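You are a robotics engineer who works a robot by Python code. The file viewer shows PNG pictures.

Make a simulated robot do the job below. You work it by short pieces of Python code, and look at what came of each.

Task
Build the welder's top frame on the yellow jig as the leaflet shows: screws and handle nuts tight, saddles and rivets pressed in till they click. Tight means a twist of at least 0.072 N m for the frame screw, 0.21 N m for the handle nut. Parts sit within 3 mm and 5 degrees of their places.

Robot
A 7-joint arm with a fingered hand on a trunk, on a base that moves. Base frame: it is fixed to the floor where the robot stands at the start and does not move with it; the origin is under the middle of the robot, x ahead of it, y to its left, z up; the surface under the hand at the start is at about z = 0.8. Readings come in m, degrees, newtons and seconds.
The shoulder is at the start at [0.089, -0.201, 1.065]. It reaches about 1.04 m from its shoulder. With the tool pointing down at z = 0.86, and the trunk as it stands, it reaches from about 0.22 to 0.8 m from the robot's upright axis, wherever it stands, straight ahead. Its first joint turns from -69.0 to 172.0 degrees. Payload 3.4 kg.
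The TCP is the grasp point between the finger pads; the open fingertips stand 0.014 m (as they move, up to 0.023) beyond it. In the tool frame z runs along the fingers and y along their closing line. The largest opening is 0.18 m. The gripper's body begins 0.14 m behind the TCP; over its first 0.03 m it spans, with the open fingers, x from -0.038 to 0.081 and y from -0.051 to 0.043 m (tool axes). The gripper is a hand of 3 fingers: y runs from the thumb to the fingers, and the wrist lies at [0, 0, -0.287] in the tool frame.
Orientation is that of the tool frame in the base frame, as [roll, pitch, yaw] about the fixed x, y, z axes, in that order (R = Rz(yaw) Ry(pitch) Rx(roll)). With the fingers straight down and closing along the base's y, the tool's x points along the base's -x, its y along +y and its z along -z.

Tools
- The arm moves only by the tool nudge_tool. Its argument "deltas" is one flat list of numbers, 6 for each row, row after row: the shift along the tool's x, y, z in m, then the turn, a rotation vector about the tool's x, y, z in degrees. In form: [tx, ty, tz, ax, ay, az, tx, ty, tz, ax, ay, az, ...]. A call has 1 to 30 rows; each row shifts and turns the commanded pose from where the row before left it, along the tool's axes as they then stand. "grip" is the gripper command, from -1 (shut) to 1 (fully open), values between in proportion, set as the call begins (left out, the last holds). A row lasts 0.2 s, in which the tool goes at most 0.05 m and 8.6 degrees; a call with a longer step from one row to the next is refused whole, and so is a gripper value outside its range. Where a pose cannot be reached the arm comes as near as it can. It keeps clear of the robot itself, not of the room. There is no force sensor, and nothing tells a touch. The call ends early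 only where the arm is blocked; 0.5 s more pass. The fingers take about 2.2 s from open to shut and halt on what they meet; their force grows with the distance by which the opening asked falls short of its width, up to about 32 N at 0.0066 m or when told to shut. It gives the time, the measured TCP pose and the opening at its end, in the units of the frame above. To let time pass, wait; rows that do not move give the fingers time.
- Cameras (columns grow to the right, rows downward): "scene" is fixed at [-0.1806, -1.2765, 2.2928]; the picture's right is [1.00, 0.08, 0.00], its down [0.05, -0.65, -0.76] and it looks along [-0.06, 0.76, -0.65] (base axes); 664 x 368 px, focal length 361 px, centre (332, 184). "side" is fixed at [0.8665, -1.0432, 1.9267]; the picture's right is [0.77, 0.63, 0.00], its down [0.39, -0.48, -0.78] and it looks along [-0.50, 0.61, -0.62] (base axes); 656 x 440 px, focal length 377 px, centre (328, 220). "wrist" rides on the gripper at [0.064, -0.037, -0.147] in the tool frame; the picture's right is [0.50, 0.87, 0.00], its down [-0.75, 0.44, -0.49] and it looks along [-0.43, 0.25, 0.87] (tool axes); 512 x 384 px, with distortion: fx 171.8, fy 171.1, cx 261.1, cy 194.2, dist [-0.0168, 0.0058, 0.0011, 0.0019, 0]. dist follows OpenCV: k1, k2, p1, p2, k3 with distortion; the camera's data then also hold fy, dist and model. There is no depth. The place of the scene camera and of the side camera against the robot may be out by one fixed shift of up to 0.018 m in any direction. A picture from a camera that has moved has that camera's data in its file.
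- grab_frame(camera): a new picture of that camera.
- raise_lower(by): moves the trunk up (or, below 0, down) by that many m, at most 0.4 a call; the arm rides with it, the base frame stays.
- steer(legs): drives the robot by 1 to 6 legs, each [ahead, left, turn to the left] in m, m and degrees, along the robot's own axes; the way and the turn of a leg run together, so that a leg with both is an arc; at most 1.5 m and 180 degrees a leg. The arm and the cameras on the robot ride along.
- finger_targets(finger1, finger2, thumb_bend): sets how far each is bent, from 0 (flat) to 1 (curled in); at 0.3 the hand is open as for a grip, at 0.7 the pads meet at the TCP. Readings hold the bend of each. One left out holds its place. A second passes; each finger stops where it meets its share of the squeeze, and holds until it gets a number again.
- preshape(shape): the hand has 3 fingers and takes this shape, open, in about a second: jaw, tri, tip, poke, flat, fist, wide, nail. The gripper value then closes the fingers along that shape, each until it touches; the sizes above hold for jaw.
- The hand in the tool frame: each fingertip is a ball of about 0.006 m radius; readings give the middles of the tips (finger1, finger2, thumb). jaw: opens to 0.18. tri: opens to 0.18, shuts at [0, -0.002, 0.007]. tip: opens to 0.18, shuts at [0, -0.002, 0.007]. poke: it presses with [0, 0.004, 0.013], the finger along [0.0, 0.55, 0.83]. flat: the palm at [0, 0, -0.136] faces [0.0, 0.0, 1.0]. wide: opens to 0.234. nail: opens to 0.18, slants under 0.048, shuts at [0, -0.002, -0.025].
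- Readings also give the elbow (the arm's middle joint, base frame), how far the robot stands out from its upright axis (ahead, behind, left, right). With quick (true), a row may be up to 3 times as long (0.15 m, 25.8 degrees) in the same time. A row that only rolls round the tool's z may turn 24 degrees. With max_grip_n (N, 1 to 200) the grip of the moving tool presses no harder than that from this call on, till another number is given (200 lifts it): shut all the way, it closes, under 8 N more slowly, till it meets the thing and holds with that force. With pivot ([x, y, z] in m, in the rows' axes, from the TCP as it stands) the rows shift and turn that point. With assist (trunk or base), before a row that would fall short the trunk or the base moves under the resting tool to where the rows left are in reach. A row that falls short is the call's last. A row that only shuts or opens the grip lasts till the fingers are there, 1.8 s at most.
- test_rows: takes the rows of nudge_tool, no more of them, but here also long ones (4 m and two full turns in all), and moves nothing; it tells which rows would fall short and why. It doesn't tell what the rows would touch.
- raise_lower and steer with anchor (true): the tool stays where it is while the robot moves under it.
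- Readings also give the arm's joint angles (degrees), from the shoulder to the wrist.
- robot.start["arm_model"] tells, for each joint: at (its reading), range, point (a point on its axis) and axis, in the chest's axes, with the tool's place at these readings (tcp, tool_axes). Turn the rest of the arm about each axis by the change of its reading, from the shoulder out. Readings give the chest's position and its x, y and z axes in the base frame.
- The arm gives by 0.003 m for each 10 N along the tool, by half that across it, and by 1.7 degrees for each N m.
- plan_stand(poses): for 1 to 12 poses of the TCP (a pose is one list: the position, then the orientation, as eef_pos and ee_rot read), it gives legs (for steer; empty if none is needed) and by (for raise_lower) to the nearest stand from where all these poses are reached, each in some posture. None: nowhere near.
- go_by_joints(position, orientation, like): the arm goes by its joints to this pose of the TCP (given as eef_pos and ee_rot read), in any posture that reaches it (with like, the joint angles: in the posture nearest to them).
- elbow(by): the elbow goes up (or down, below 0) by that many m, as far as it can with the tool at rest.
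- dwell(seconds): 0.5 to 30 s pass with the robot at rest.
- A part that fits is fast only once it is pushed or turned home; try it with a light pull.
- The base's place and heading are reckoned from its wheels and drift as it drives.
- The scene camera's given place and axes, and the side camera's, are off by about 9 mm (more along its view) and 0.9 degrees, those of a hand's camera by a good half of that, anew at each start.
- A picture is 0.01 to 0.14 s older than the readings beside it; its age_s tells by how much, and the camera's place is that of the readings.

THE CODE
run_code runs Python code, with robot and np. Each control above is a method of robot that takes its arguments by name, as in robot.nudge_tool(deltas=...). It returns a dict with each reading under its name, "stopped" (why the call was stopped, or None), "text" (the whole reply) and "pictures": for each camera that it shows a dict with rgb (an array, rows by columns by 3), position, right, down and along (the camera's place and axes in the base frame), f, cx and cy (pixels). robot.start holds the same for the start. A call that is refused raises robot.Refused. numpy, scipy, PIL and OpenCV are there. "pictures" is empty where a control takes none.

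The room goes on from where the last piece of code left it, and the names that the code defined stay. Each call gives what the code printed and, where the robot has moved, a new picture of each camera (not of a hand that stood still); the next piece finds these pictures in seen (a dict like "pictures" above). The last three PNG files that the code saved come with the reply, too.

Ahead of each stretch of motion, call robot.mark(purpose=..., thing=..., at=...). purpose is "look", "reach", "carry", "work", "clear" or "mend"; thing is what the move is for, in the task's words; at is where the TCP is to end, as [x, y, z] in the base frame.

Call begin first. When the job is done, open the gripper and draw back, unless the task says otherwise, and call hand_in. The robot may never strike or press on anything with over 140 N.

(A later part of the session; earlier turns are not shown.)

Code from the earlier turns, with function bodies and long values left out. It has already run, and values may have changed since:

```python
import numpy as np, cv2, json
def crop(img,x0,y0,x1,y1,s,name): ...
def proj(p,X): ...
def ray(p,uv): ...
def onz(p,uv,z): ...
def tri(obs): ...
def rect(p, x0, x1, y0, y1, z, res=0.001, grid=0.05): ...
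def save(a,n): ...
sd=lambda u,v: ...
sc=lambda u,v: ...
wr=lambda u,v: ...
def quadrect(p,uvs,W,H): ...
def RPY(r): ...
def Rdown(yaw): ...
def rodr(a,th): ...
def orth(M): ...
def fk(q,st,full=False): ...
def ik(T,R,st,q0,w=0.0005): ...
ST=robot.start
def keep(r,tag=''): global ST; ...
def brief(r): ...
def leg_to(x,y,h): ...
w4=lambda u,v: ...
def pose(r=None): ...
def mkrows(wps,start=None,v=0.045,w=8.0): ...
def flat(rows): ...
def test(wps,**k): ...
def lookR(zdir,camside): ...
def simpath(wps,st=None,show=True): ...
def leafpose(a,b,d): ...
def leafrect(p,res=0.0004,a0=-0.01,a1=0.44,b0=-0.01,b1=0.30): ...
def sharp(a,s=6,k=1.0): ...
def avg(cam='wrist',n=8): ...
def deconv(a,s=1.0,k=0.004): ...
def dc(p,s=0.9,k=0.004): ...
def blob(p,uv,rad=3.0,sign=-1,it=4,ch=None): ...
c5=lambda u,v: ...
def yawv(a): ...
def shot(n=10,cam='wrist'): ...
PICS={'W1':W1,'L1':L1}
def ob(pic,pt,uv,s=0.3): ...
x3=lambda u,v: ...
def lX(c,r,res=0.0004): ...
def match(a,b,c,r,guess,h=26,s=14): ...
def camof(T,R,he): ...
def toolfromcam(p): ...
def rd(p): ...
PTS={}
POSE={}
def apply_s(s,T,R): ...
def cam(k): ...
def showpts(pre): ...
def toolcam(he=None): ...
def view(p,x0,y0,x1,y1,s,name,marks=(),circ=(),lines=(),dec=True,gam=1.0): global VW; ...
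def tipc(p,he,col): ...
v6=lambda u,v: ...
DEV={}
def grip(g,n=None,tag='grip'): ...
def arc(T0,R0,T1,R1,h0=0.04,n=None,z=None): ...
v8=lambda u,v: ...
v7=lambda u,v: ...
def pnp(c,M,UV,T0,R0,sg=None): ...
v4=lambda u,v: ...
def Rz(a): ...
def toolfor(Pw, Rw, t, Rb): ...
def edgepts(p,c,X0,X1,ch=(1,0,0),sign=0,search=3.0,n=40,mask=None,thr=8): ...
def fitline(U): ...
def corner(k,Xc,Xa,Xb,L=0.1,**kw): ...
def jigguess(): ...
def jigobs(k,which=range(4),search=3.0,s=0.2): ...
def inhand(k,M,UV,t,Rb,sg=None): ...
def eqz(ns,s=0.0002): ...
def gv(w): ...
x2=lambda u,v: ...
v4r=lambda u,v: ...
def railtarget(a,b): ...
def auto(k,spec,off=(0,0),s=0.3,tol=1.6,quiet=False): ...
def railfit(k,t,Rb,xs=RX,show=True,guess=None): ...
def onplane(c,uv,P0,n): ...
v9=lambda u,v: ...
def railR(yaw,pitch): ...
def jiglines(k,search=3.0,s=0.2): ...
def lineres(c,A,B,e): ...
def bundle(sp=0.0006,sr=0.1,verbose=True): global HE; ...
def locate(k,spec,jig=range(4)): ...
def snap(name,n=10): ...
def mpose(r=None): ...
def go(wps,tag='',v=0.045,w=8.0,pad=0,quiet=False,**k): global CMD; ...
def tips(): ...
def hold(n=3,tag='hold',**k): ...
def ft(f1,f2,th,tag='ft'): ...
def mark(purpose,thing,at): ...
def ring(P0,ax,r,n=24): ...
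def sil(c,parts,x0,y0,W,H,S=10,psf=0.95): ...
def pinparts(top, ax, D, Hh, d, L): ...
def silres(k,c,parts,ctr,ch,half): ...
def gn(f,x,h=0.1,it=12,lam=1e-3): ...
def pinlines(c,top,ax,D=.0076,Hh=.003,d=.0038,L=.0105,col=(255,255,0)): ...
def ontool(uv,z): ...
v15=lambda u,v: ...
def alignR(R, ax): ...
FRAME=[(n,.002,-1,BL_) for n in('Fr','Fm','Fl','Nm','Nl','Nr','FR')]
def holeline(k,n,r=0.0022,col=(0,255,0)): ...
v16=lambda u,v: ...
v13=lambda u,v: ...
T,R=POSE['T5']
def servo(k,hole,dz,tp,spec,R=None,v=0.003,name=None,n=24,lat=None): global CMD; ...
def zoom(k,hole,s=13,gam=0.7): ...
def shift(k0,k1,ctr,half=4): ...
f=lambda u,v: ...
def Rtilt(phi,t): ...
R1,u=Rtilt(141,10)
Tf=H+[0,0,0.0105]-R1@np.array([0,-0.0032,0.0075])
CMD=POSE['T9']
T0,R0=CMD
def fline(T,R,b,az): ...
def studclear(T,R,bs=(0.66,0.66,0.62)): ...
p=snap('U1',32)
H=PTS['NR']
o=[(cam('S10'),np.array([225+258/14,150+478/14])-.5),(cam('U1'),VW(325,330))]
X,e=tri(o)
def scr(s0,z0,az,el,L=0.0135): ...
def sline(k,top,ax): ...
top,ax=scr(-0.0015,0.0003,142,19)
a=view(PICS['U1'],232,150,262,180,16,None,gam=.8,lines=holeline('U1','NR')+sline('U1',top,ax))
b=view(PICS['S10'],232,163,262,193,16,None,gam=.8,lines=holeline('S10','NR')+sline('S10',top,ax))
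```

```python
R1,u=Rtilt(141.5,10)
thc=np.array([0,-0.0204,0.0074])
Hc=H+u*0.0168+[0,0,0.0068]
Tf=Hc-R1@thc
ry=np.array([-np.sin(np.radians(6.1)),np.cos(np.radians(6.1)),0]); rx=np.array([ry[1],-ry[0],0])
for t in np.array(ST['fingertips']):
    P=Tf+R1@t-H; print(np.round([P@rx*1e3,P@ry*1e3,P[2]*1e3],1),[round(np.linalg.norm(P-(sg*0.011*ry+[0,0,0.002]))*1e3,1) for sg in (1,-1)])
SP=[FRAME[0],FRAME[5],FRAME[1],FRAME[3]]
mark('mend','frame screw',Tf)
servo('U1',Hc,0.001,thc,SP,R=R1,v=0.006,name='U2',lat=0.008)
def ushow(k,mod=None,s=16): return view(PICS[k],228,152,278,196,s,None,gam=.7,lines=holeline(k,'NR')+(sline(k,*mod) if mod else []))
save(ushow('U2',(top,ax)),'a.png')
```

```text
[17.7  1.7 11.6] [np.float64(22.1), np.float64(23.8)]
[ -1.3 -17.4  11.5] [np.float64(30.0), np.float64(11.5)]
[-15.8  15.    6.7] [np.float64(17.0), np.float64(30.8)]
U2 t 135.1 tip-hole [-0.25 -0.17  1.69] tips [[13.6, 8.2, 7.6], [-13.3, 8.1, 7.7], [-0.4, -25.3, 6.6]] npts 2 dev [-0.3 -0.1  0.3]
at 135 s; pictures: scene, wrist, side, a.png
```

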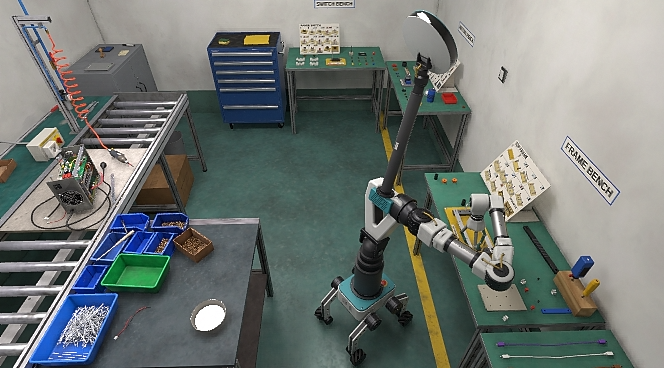

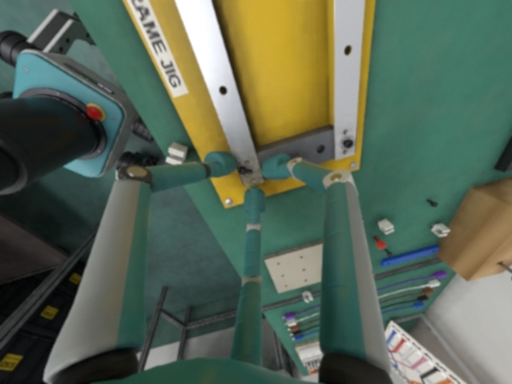

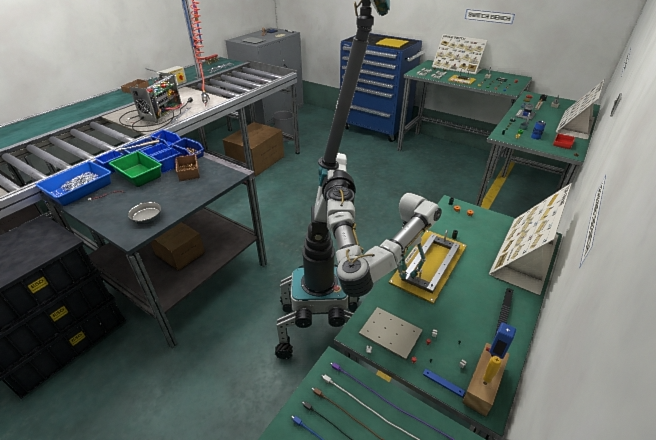

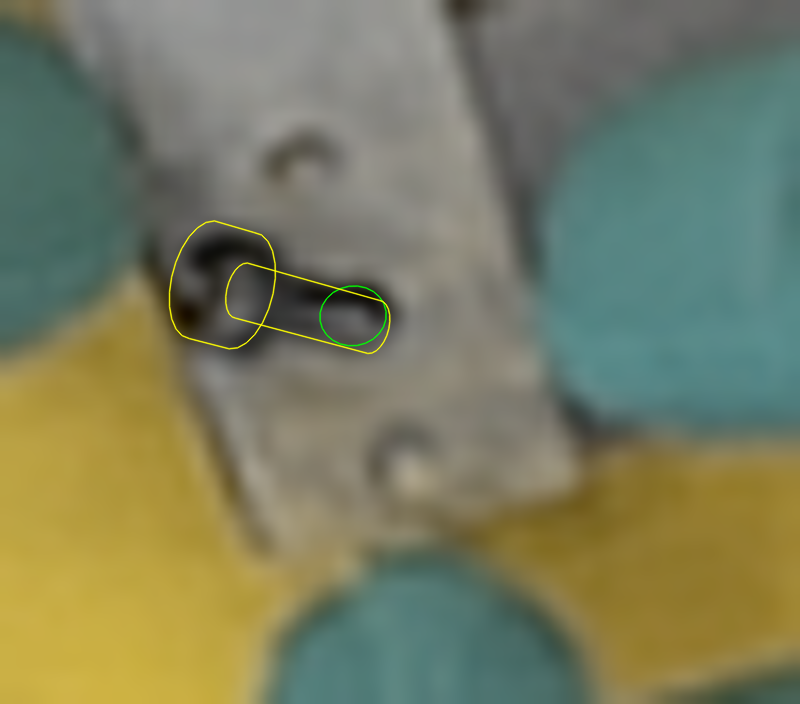

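```python
CMD=POSE['U2']
Th=Hc+[0,0,-0.0003]-R1@thc
go([(Th,R1,0.003)],'low',max_grip_n=2)
snap('U3',24); auto('U3',SP,quiet=True); jiglines('U3'); bundle(verbose=False)
def thpos(k):
    T,R=POSE[k]; P=T+R@np.array(PICS[k]['st']['fingertips'][2])-H; v_=np.cross([0,0,1],u); print(k,'thumb s,lat,z',np.round([P@u*1e3,P@v_*1e3,P[2]*1e3],1)); return P
thpos('U3'); T,R=POSE['U3']; print(np.round((T+R@thc-Hc)*1e3,1))
save(ushow('U3',(top,ax)),'a.png')
```

```text
t 135.6 pos [453.4 -57.6 846.5] w 0.0216 q [102  91 -74 135 -88 106 -56] err [-0.2  1.7 -0.9] [0.07 0.2  0.12]
Traceback (most recent call last):
  File "code104", line 7, in <module>
    thpos('U3'); T,R=POSE['U3']; print(np.round((T+R@thc-Hc)*1e3,1))
    ~~~~~^^^^^^
  File "code104", line 6, in thpos
    T,R=POSE[k]; P=T+R@np.array(PICS[k]['st']['fingertips'][2])-H; v_=np.cross([0,0,1],u); print(k,'thumb s,lat,z',np.round([P@u*1e3,P@v_*1e3,P[2]*1e3],1)); return P
                                ~~~~~~~~~~~~~^^^^^^^^^^^^^^
KeyError: 'fingertips'
at 136 s; pictures: scene, wrist, side
```

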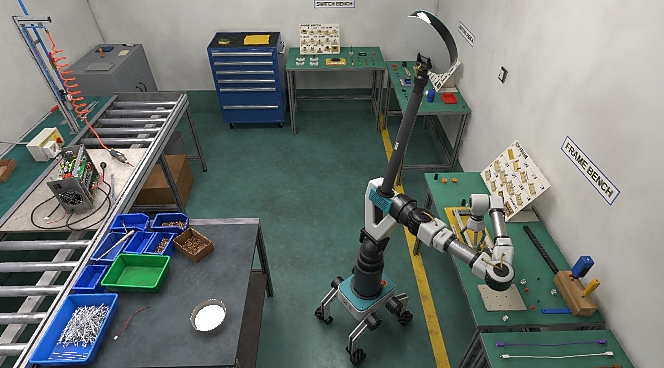

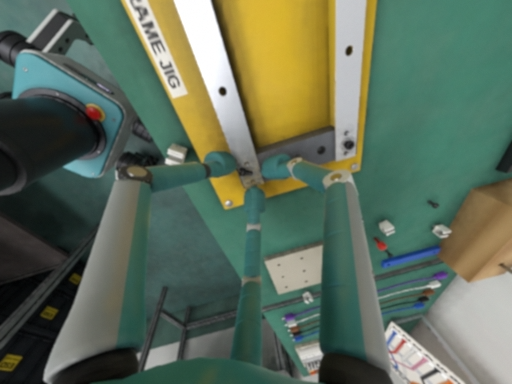

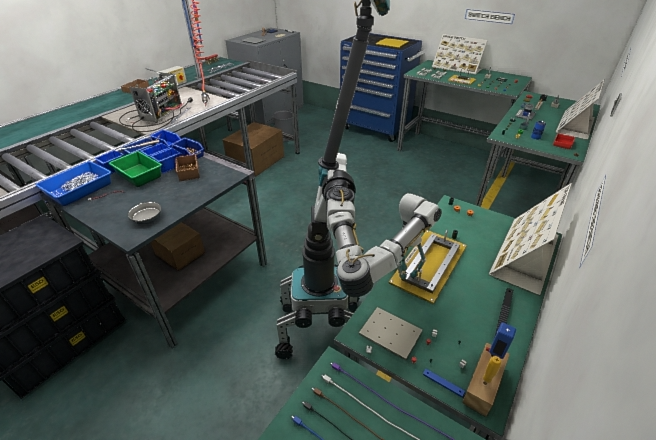

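```python
def thpos(k):
    T,R=POSE[k]; P=T+R@np.array(PICS[k]['rd']['fingertips'][2])-H; v_=np.cross([0,0,1],u); print(k,'thumb s,lat,z',np.round([P@u*1e3,P@v_*1e3,P[2]*1e3],1)); return P
thpos('U3'); T,R=POSE['U3']; print(np.round((T+R@thc-Hc)*1e3,1),DEV['U3'][:3]*1e3)
save(ushow('U3',(top,ax)),'a.png')
```

```text
U3 thumb s,lat,z [21.9  0.   6.3]
[ 0.1  0.4 -0.4] [-0.10391203 -0.70572536 -0.15402682]
at 136 s; pictures: a.png
```

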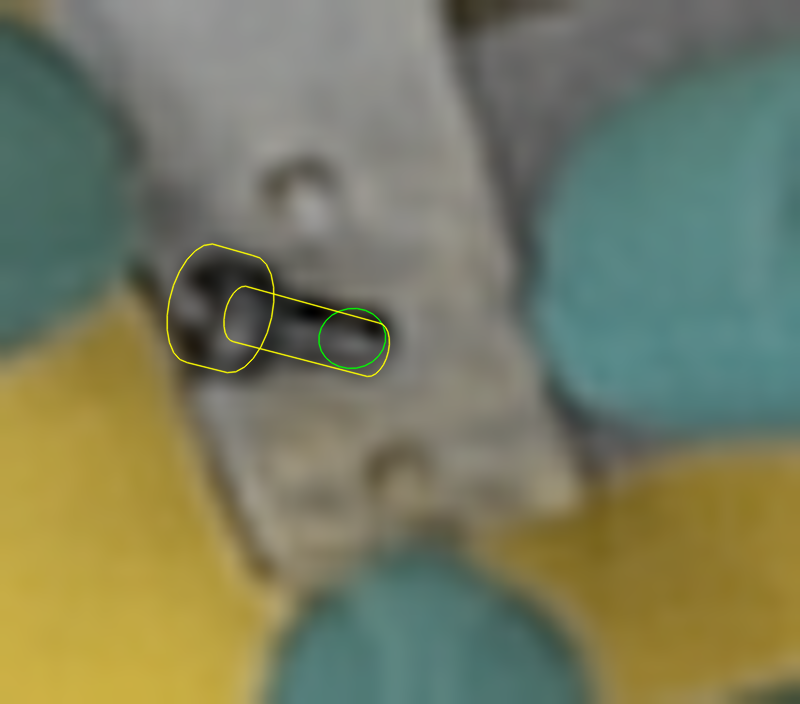

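```python
r=keep(robot.finger_targets(thumb_bend=0.65),'th'); print(r['bend'],tips())
def ushot(k,mod=None):
    snap(k,24); auto(k,SP,quiet=True); jiglines(k); bundle(verbose=False); thpos(k); print('t',ST['time'],tips(),'dev',np.round(DEV[k][:3]*1e3,1))
    return view(PICS[k],224,150,280,196,16,None,gam=.7,lines=holeline(k,'NR')+(sline(k,*mod) if mod else []),circ=tipc(PICS[k],None,(255,0,255)))
save(ushot('U4',(top,ax)),'a.png')
```

```text
[0.66, 0.66, 0.62] [[13.6, 8.2, 7.6], [-13.3, 8.1, 7.7], [0.1, -23.9, 6.3]]
U4 thumb s,lat,z [20.7 -0.5  6.6]
t 136.4 [[13.6, 8.2, 7.6], [-13.3, 8.1, 7.7], [0.1, -23.9, 6.3]] dev [-0.1 -0.6 -0.2]
at 136 s; pictures: scene, wrist, side, a.png
```

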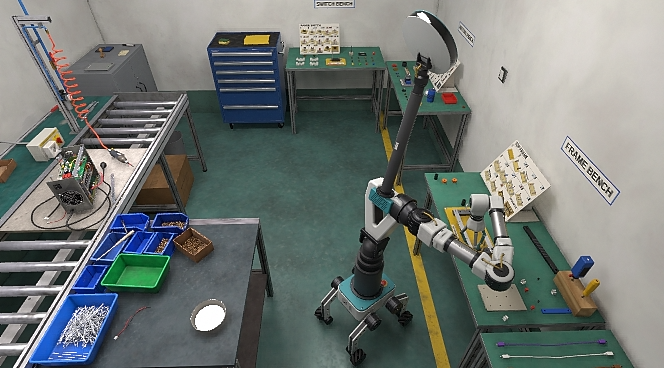

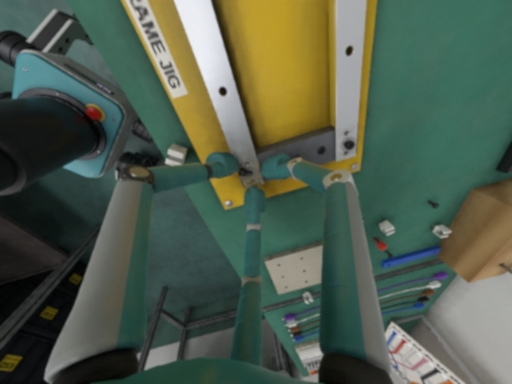

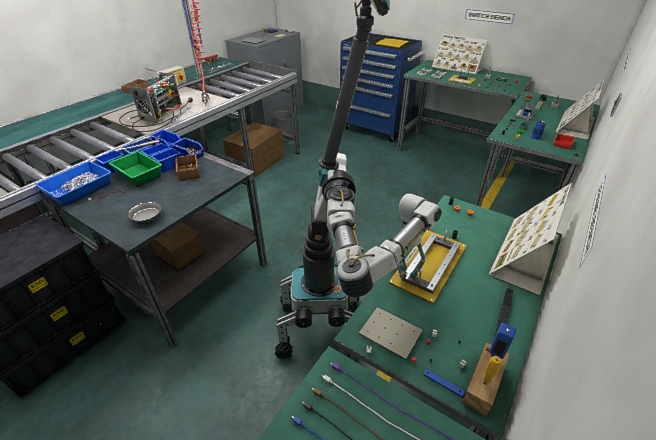

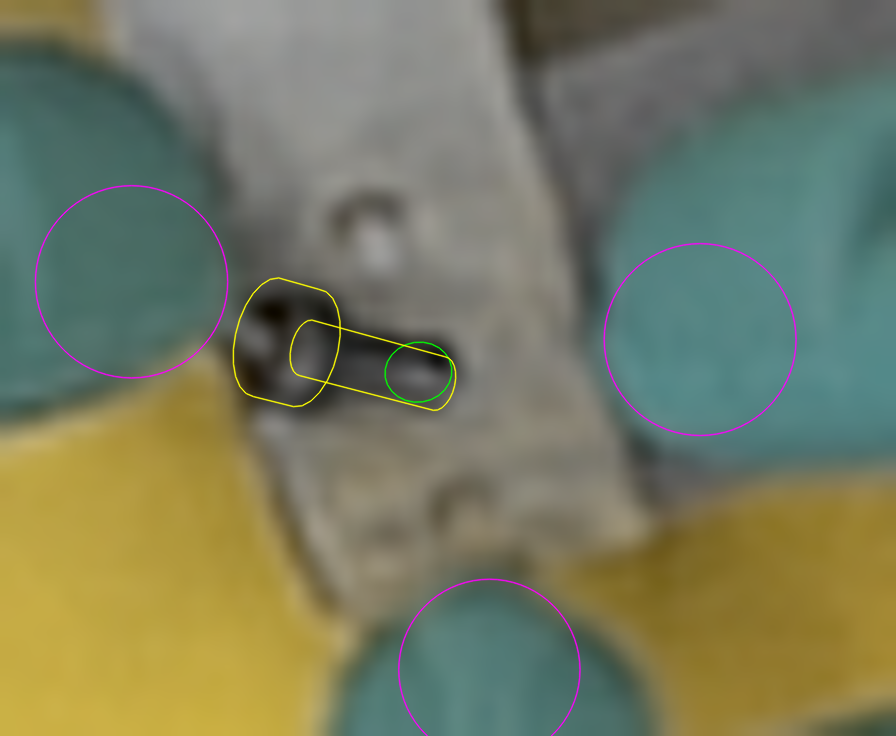

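```python
r=keep(robot.dwell(seconds=1.0),'dw'); print(r['bend'],tips())
save(ushot('U5',(top,ax)),'a.png')
```

```text
[0.66, 0.66, 0.63] [[13.6, 8.2, 7.6], [-13.3, 8.1, 7.7], [-0.7, -21.4, 7.9]]
U5 thumb s,lat,z [18.1  0.3  5.6]
t 137.4 [[13.6, 8.2, 7.6], [-13.3, 8.1, 7.7], [-0.7, -21.4, 7.9]] dev [-0.1 -0.6 -0.1]
at 137 s; pictures: scene, wrist, side, a.png
```

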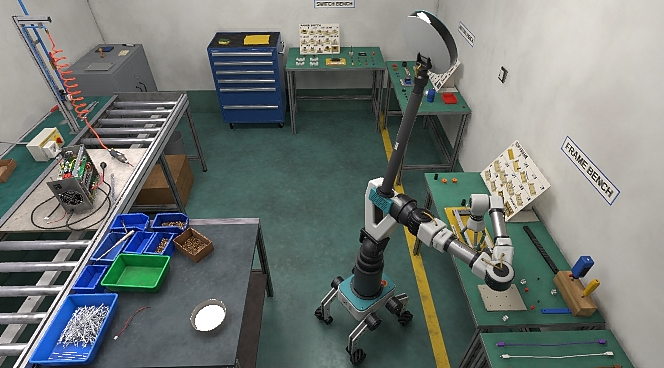

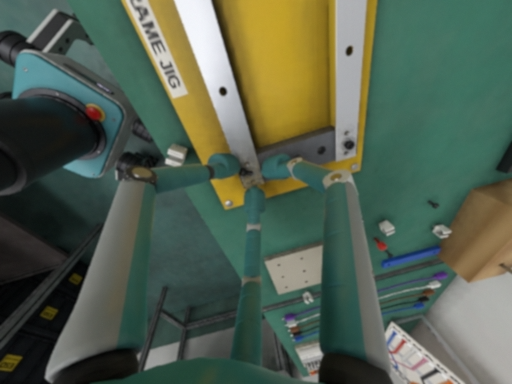

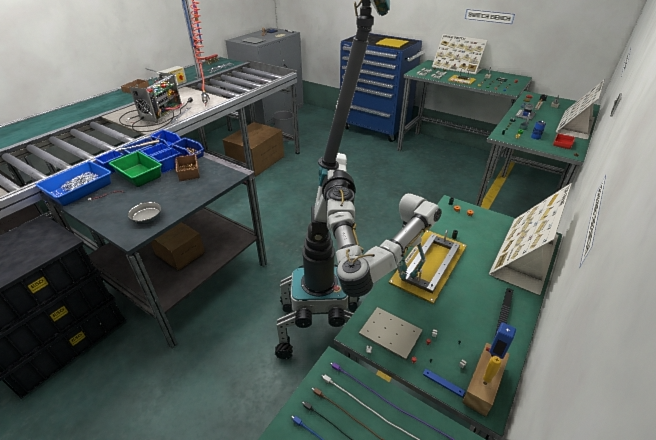

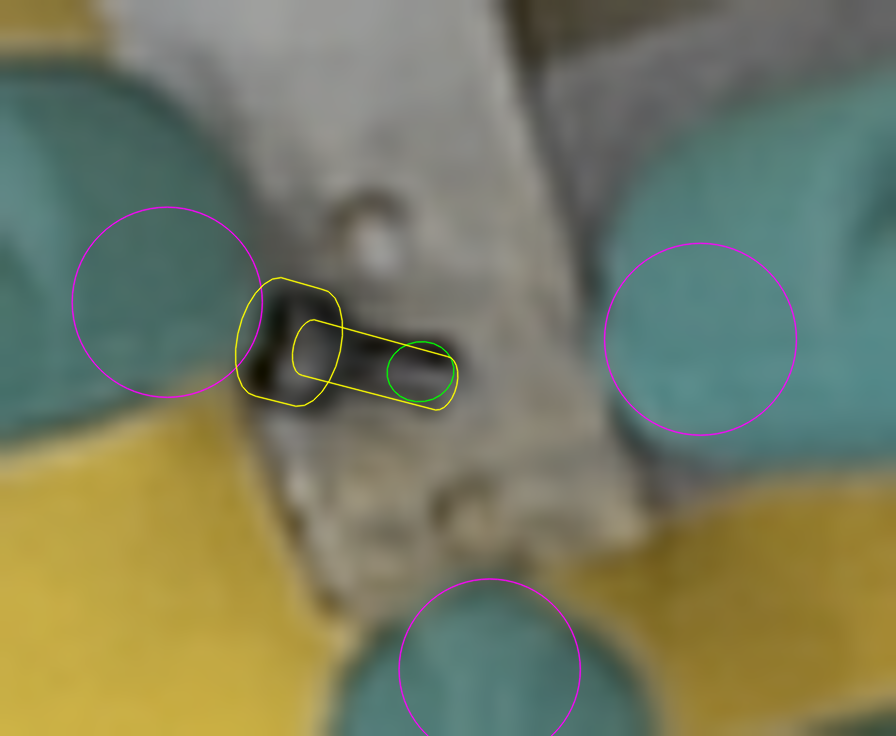

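```python
r=keep(robot.dwell(seconds=1.2),'dw'); print(r['bend'],tips())
save(ushot('U6',(top,ax)),'a.png')
```

```text
[0.66, 0.66, 0.63] [[13.6, 8.2, 7.6], [-13.3, 8.1, 7.7], [-0.7, -21.4, 7.9]]
U6 thumb s,lat,z [18.2  0.3  5.6]
t 138.6 [[13.6, 8.2, 7.6], [-13.3, 8.1, 7.7], [-0.7, -21.4, 7.9]] dev [-0.2 -0.5 -0.2]
at 139 s; pictures: scene, wrist, side, a.png
```

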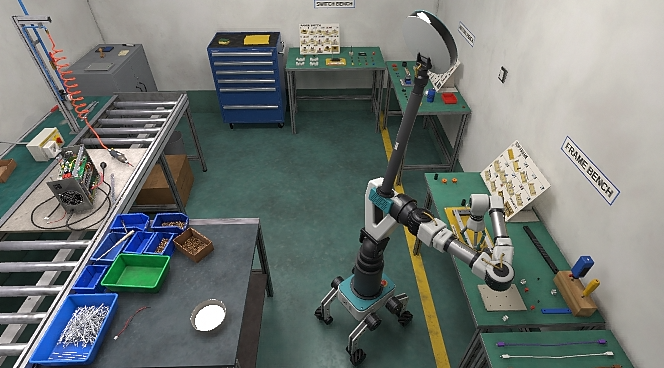

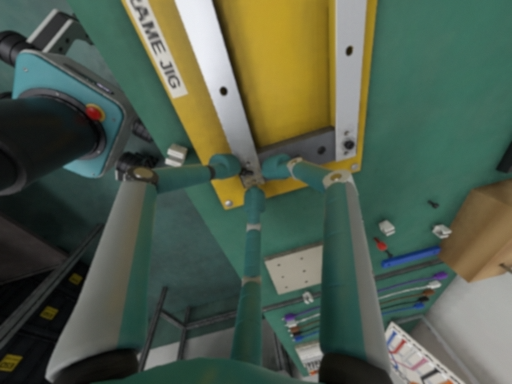

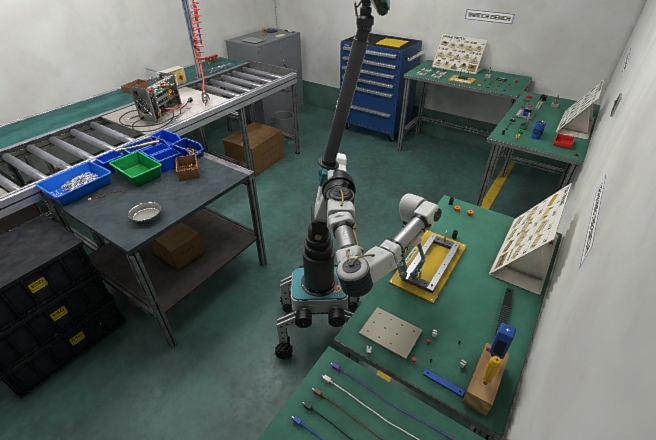

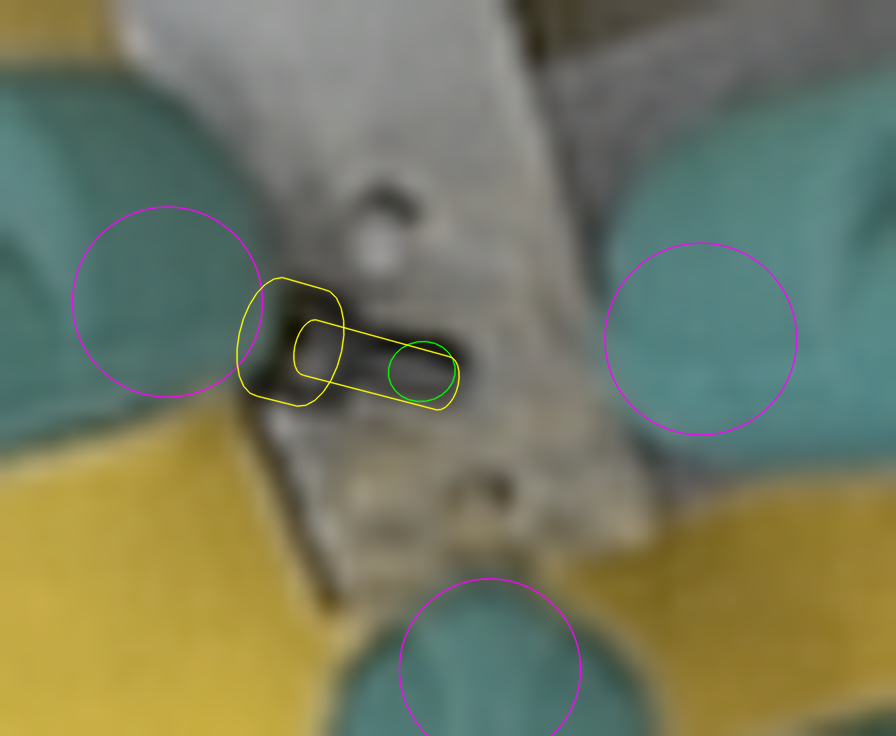

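```python
r=keep(robot.finger_targets(thumb_bend=0.672),'th'); print(r['bend'],tips())
CMD=POSE['U6']
mark('mend','frame screw',CMD[0]+[0,0,0.008])
go([(CMD[0]+[0,0,0.003],CMD[1],0.0005)],'rise')
save(ushot('U7',scr(-0.0012,-0.0003,142,33)),'a.png')
```

```text
[0.66, 0.66, 0.63] [[13.6, 8.2, 7.6], [-13.3, 8.1, 7.7], [-0.7, -21.4, 7.9]]
t 140.8 pos [453.6 -58.7 848.7] w 0.017 q [102  91 -74 135 -88 106 -56] err [ 0.1  0.1 -1.5] [0.06 0.02 0.08]
U7 thumb s,lat,z [17.9 -0.6  9.3]
t 140.8 [[13.6, 8.2, 7.6], [-13.3, 8.1, 7.7], [0.3, -20.9, 6.5]] dev [-0.   0.3  0.2]
at 141 s; pictures: scene, wrist, side, a.png
```

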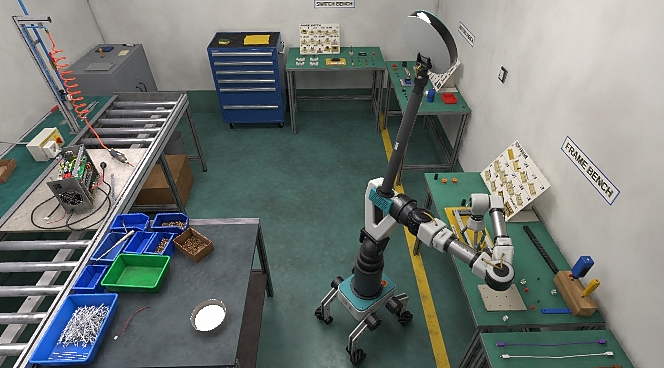

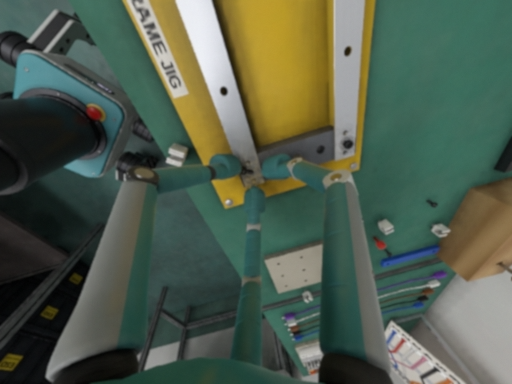

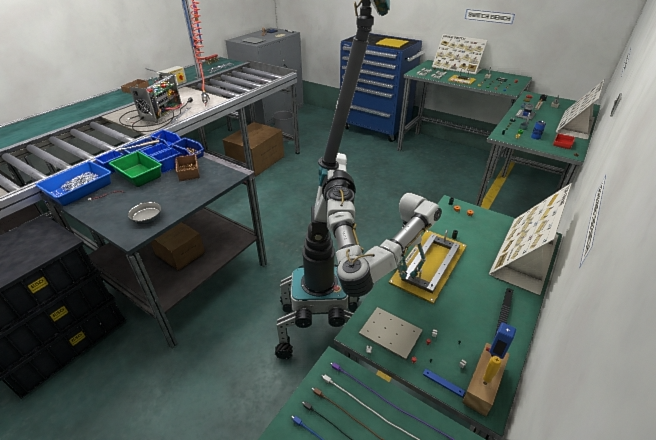

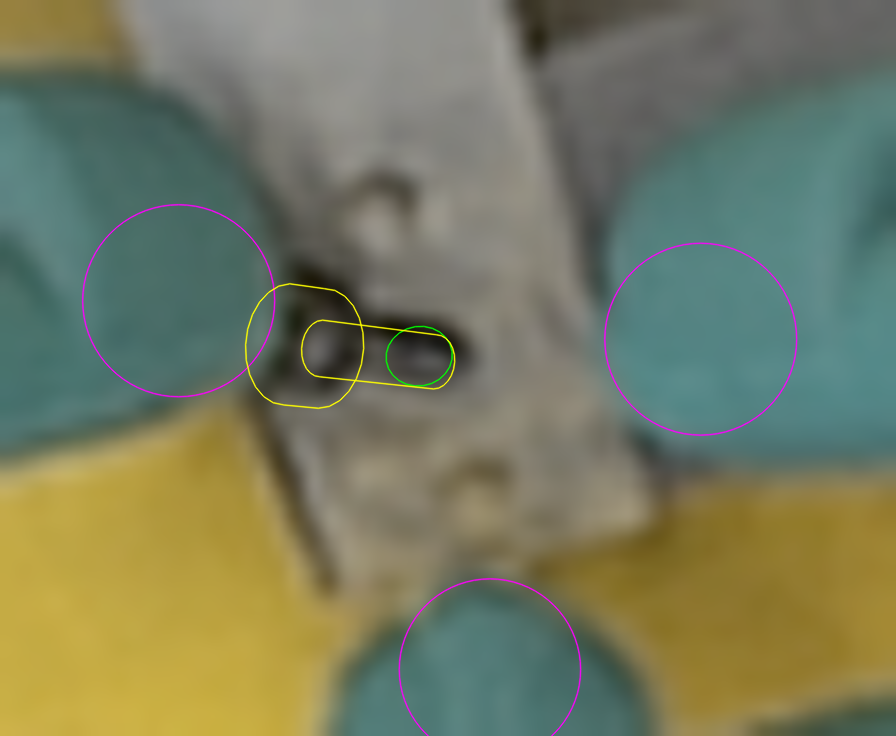

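```python
go([(CMD[0]+[0,0,0.003],CMD[1],0.0004)],'rise')
save(ushot('U8',scr(-0.0008,-0.0006,142,45)),'a.png')
```

```text
t 142.7 pos [454.  -58.8 853.4] w 0.017 q [102  91 -74 135 -88 107 -56] err [ 0.5 -0.   0.2] [-0.01  0.08  0.08]
U8 thumb s,lat,z [17.9 -0.4 13.1]
t 142.7 [[13.6, 8.2, 7.6], [-13.3, 8.1, 7.7], [0.3, -20.9, 6.5]] dev [-0.1 -0.3 -0.2]
at 143 s; pictures: scene, wrist, side, a.png
```

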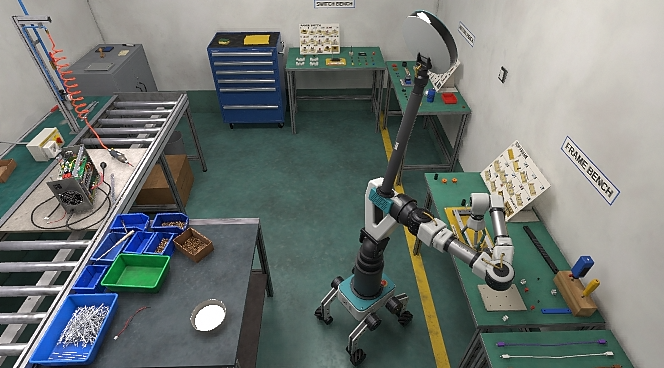

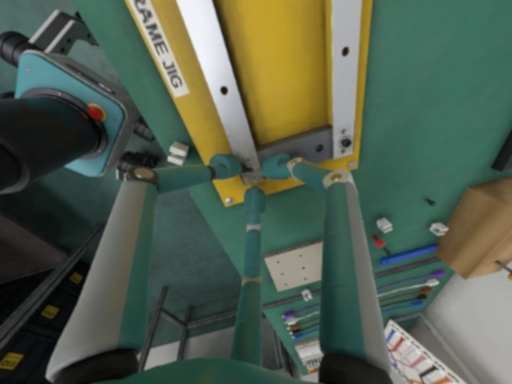

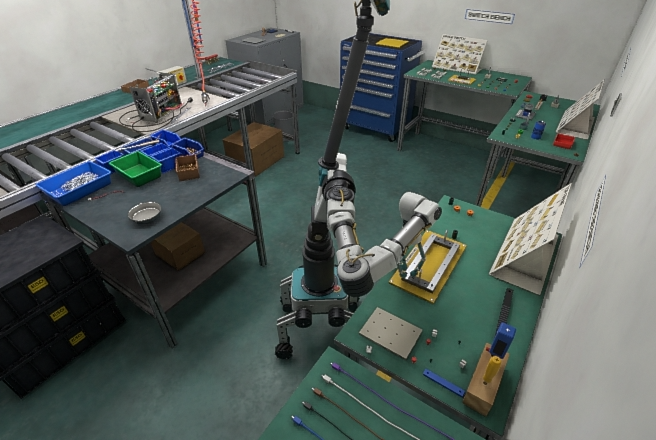

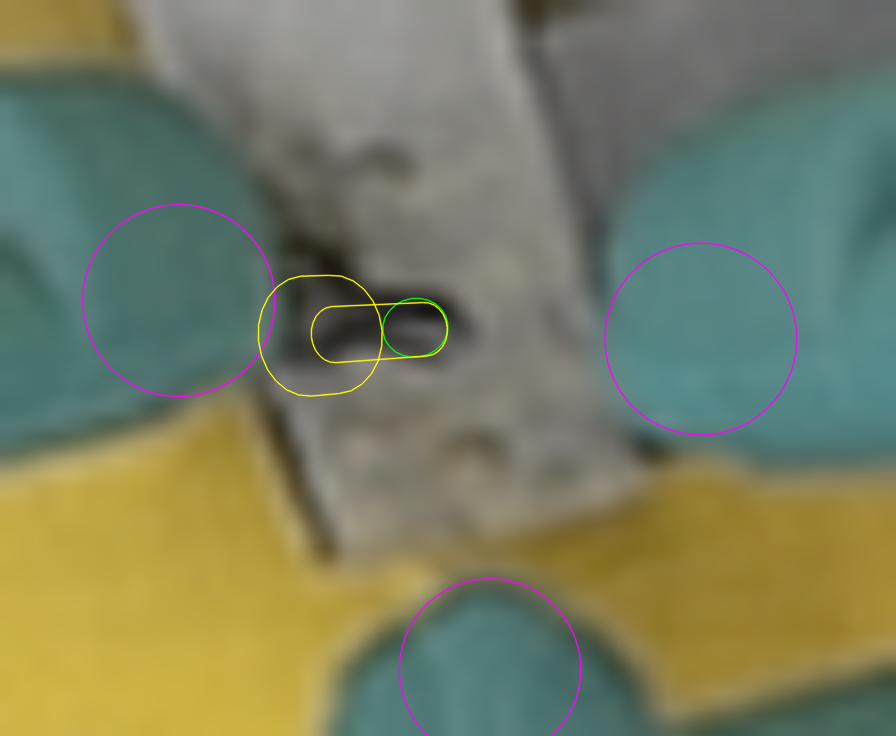

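```python
rows=[]
for k in ('U6','U7','U8'):
    c0=proj(cam(k),H); x0,y0=int(c0[0])-16,int(c0[1])-11
    rows.append([view(PICS[k],x0,y0,x0+24,y0+20,14,None,gam=.6),view(PICS[k],x0,y0,x0+24,y0+20,14,None,gam=.6,lines=sline(k,*scr(-0.002,0.0003,142,19))),view(PICS[k],x0,y0,x0+24,y0+20,14,None,gam=.6,lines=sline(k,*scr(-0.002,0.000,142,32)))])
save(np.vstack([np.hstack(r_) for r_ in rows]),'a.png')
for a_,b_ in (('U5','U6'),('U6','U7'),('U7','U8')): print(shift(a_,b_,(216,168),8))
```

```text
[0.99 1.   0.4 ]
[0.99 0.5  0.4 ]
[1. 0. 0.]
at 143 s; pictures: a.png
```

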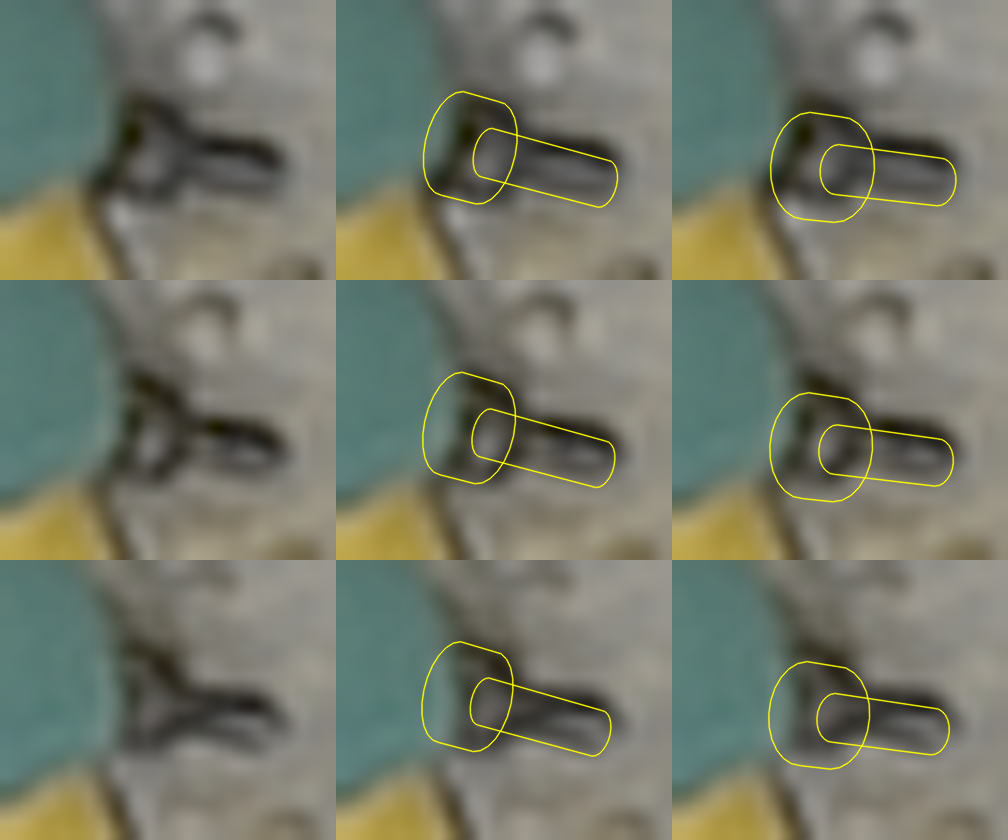

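```python
CMD=POSE['U8']; T0,R0=CMD
Th=np.r_[Tf[:2],H[2]+0.0180]
mark('mend','frame screw',Th)
go([(Th,R1,0.002)],'low')
def thz(k,r_=None):
    T,R=POSE[k]; d=shift('U5',k,(216,168),8); r_=0.0214-d[1]/0.93*1e-3 if r_ is None else r_
    P=T+R@np.array([0,-r_,0.0073])-H; v_=np.cross([0,0,1],u); print(k,'thumb r %.1f'%(r_*1e3),'s,lat,z',np.round([P@u*1e3,P@v_*1e3,P[2]*1e3],1)); return P
save(ushot('U9',scr(-0.0026,0.0003,142,19)),'a.png'); thz('U9')
```

```text
t 143.6 pos [454.7 -58.3 848.4] w 0.017 q [102  91 -74 135 -88 106 -56] err [1.1 1.  0.3] [0.16 0.12 0.11]
U9 thumb s,lat,z [17.4 -0.1  8.7]
t 143.6 [[13.6, 8.2, 7.6], [-13.3, 8.1, 7.7], [0.3, -20.9, 6.5]] dev [ 0.1 -0.4  0.3]
U9 thumb r 19.8 s,lat,z [16.1  0.2  8.1]
at 144 s; pictures: scene, wrist, side, a.png
```

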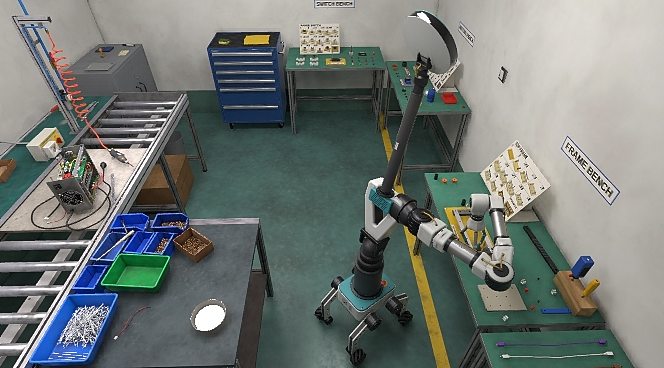

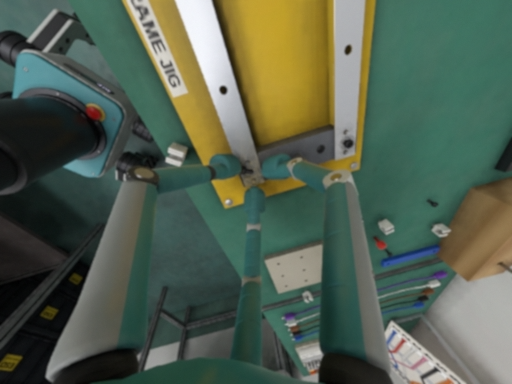

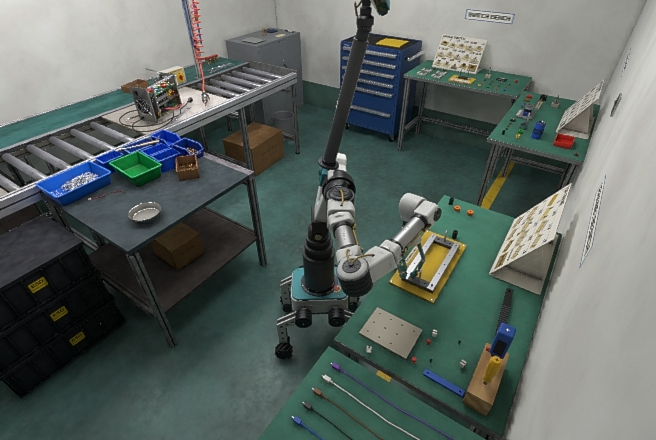

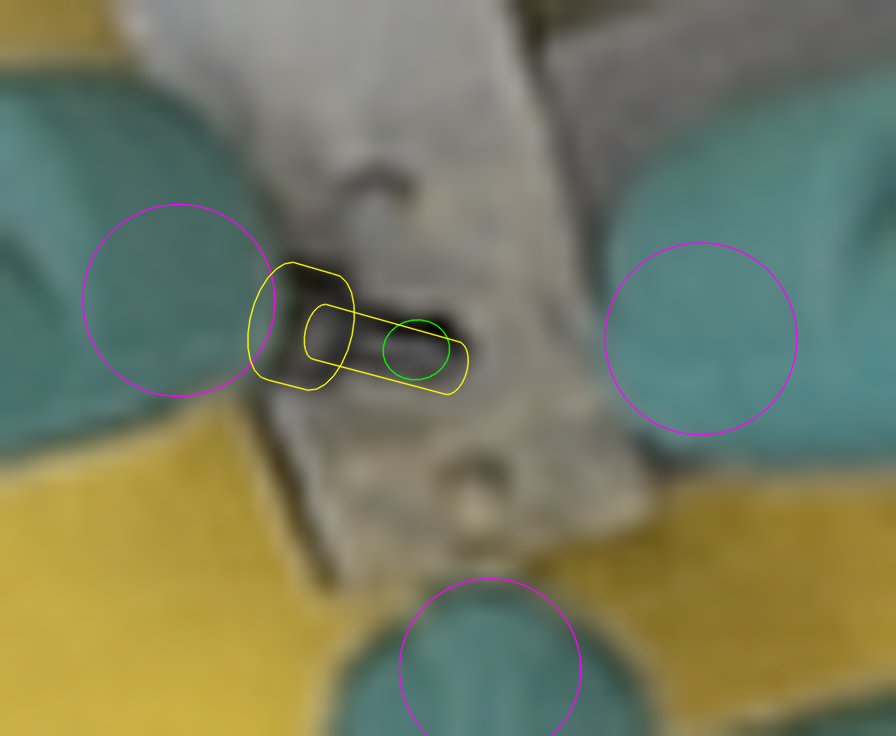

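```python
go([(CMD[0]+[0,0,-0.0008],R1,0.002)],'low',max_grip_n=5)
r=keep(robot.finger_targets(thumb_bend=0.662),'th'); print(r['bend'],tips())
r=keep(robot.dwell(seconds=0.6),'dw')
save(ushot('U10',scr(-0.0026,0.0003,142,19)),'a.png'); thz('U10')
```

```text
t 144.3 pos [453.  -58.1 849.5] w 0.0163 q [102  91 -74 135 -88 106 -56] err [-0.6  1.2  2.2] [0.15 0.26 0.11]
[0.66, 0.66, 0.66] [[13.6, 8.2, 7.6], [-13.3, 8.1, 7.7], [-0.1, -15.9, 7.2]]
U10 thumb s,lat,z [13.5 -0.2  7.6]
t 146.2 [[13.6, 8.2, 7.6], [-13.3, 8.1, 7.7], [-0.4, -16.0, 8.1]] dev [ 0.5 -0.1 -0.8]
U10 thumb r 24.6 s,lat,z [22.2 -0.6  7. ]
at 146 s; pictures: scene, wrist, side, a.png
```

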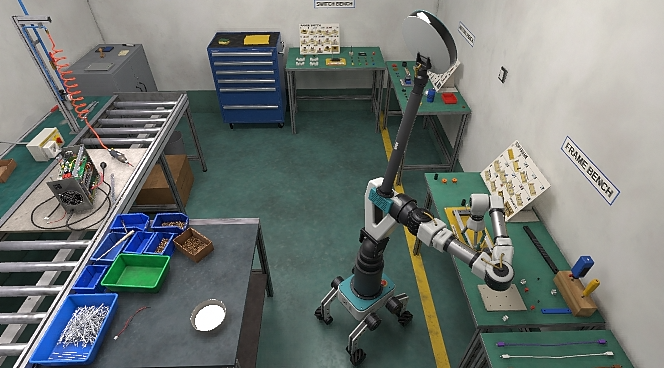

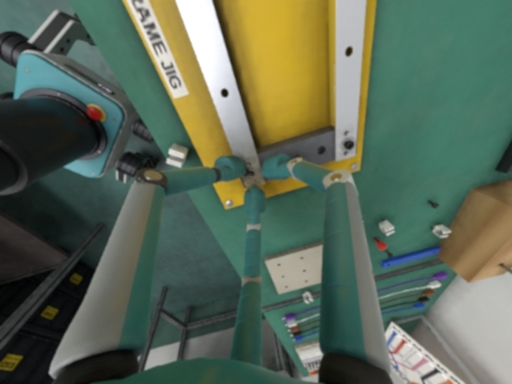

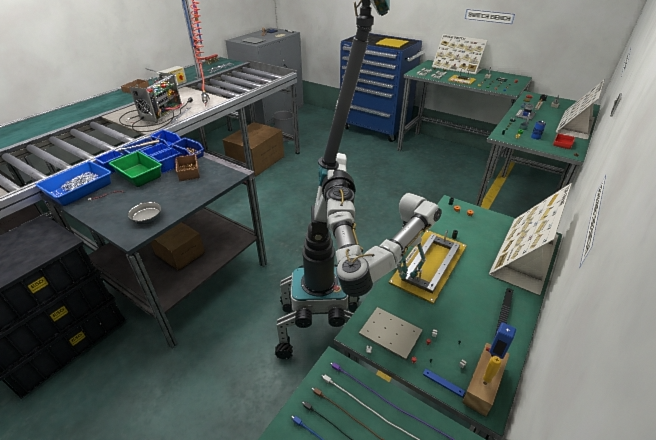

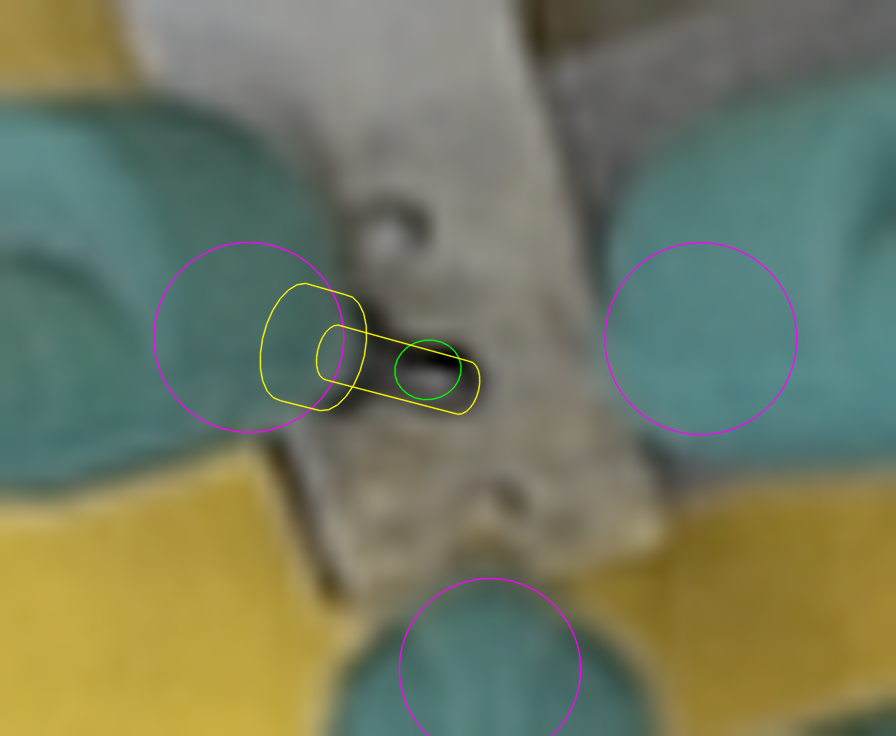

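```python
C0=CMD; print(np.round((POSE['U10'][0]-C0[0])*1e3,1))
def arcpt(el,Rr=17.7): return np.array([-2+Rr*np.cos(np.radians(el)),-0.5+Rr*np.sin(np.radians(el))])
def arcgo(els,Rr=17.5):
    w=[]
    for el in els:
        d=(arcpt(el,Rr)-arcpt(29))*1e-3; w.append((C0[0]+u*d[0]+[0,0,d[1]],R1,0.001))
    go(w,'arc')
arcgo([33,37,42])
save(ushot('U11',scr(-0.0022,-0.0005,142,38)),'a.png')
```

```text
[-0.5  1.2  1.1]
t 147.6 pos [454.6 -60.1 851.3] w 0.0139 q [102  92 -74 135 -88 106 -57] err [-0.9  0.8  0.8] [0.07 0.32 0.11]
U11 thumb s,lat,z [12.   0.8  9.2]
t 147.6 [[13.6, 8.2, 7.6], [-13.3, 8.1, 7.7], [-0.7, -17.0, 8.5]] dev [-0.1  0.4 -0.4]
at 148 s; pictures: scene, wrist, side, a.png
```

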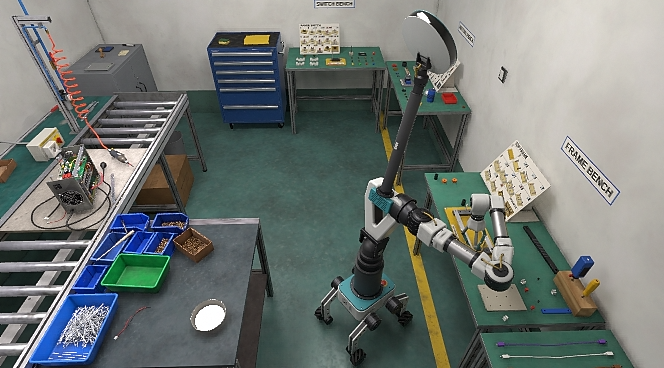

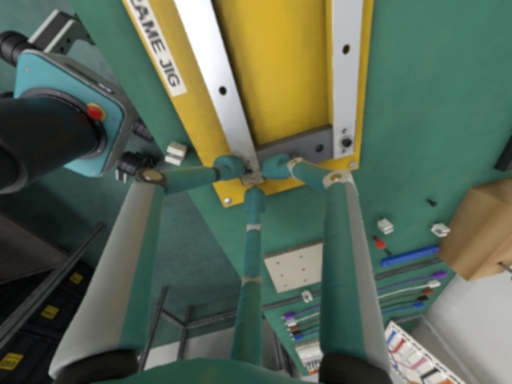

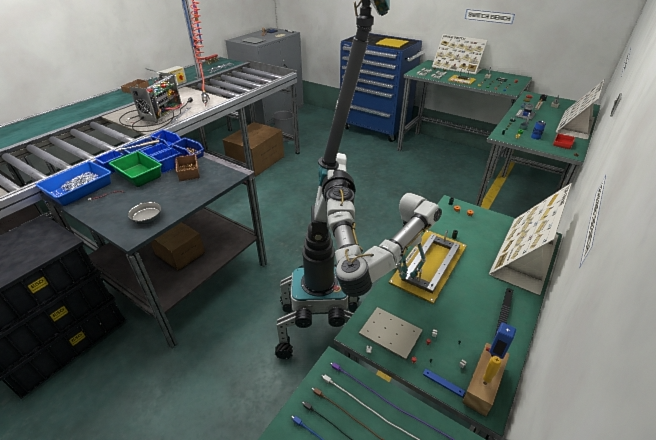

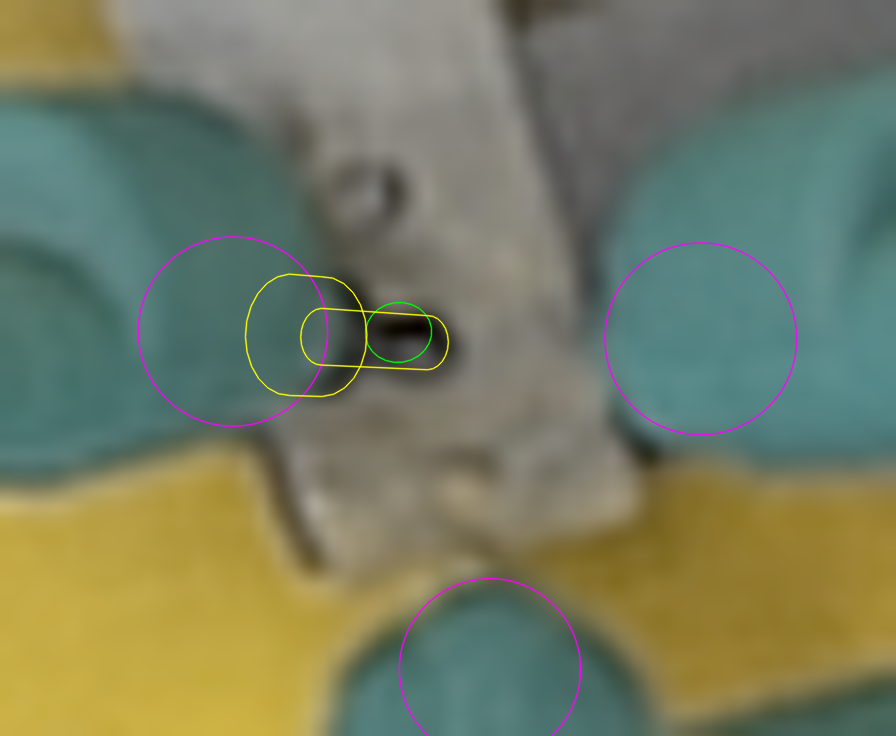

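```python
arcgo([46,50,54],Rr=17.5)
save(ushot('U12',scr(-0.0022,-0.0008,142,52)),'a.png')
```

```text
t 149.3 pos [456.  -62.9 853.1] w 0.0155 q [102  92 -74 135 -88 106 -58] err [-1.6 -0.3  0.2] [0.07 0.32 0.11]
U12 thumb s,lat,z [12.4  1.3  9.9]
t 149.3 [[13.6, 8.2, 7.6], [-13.3, 8.1, 7.7], [-0.5, -20.1, 9.8]] dev [-0.2  0.6  0.2]
at 149 s; pictures: scene, wrist, side, a.png
```

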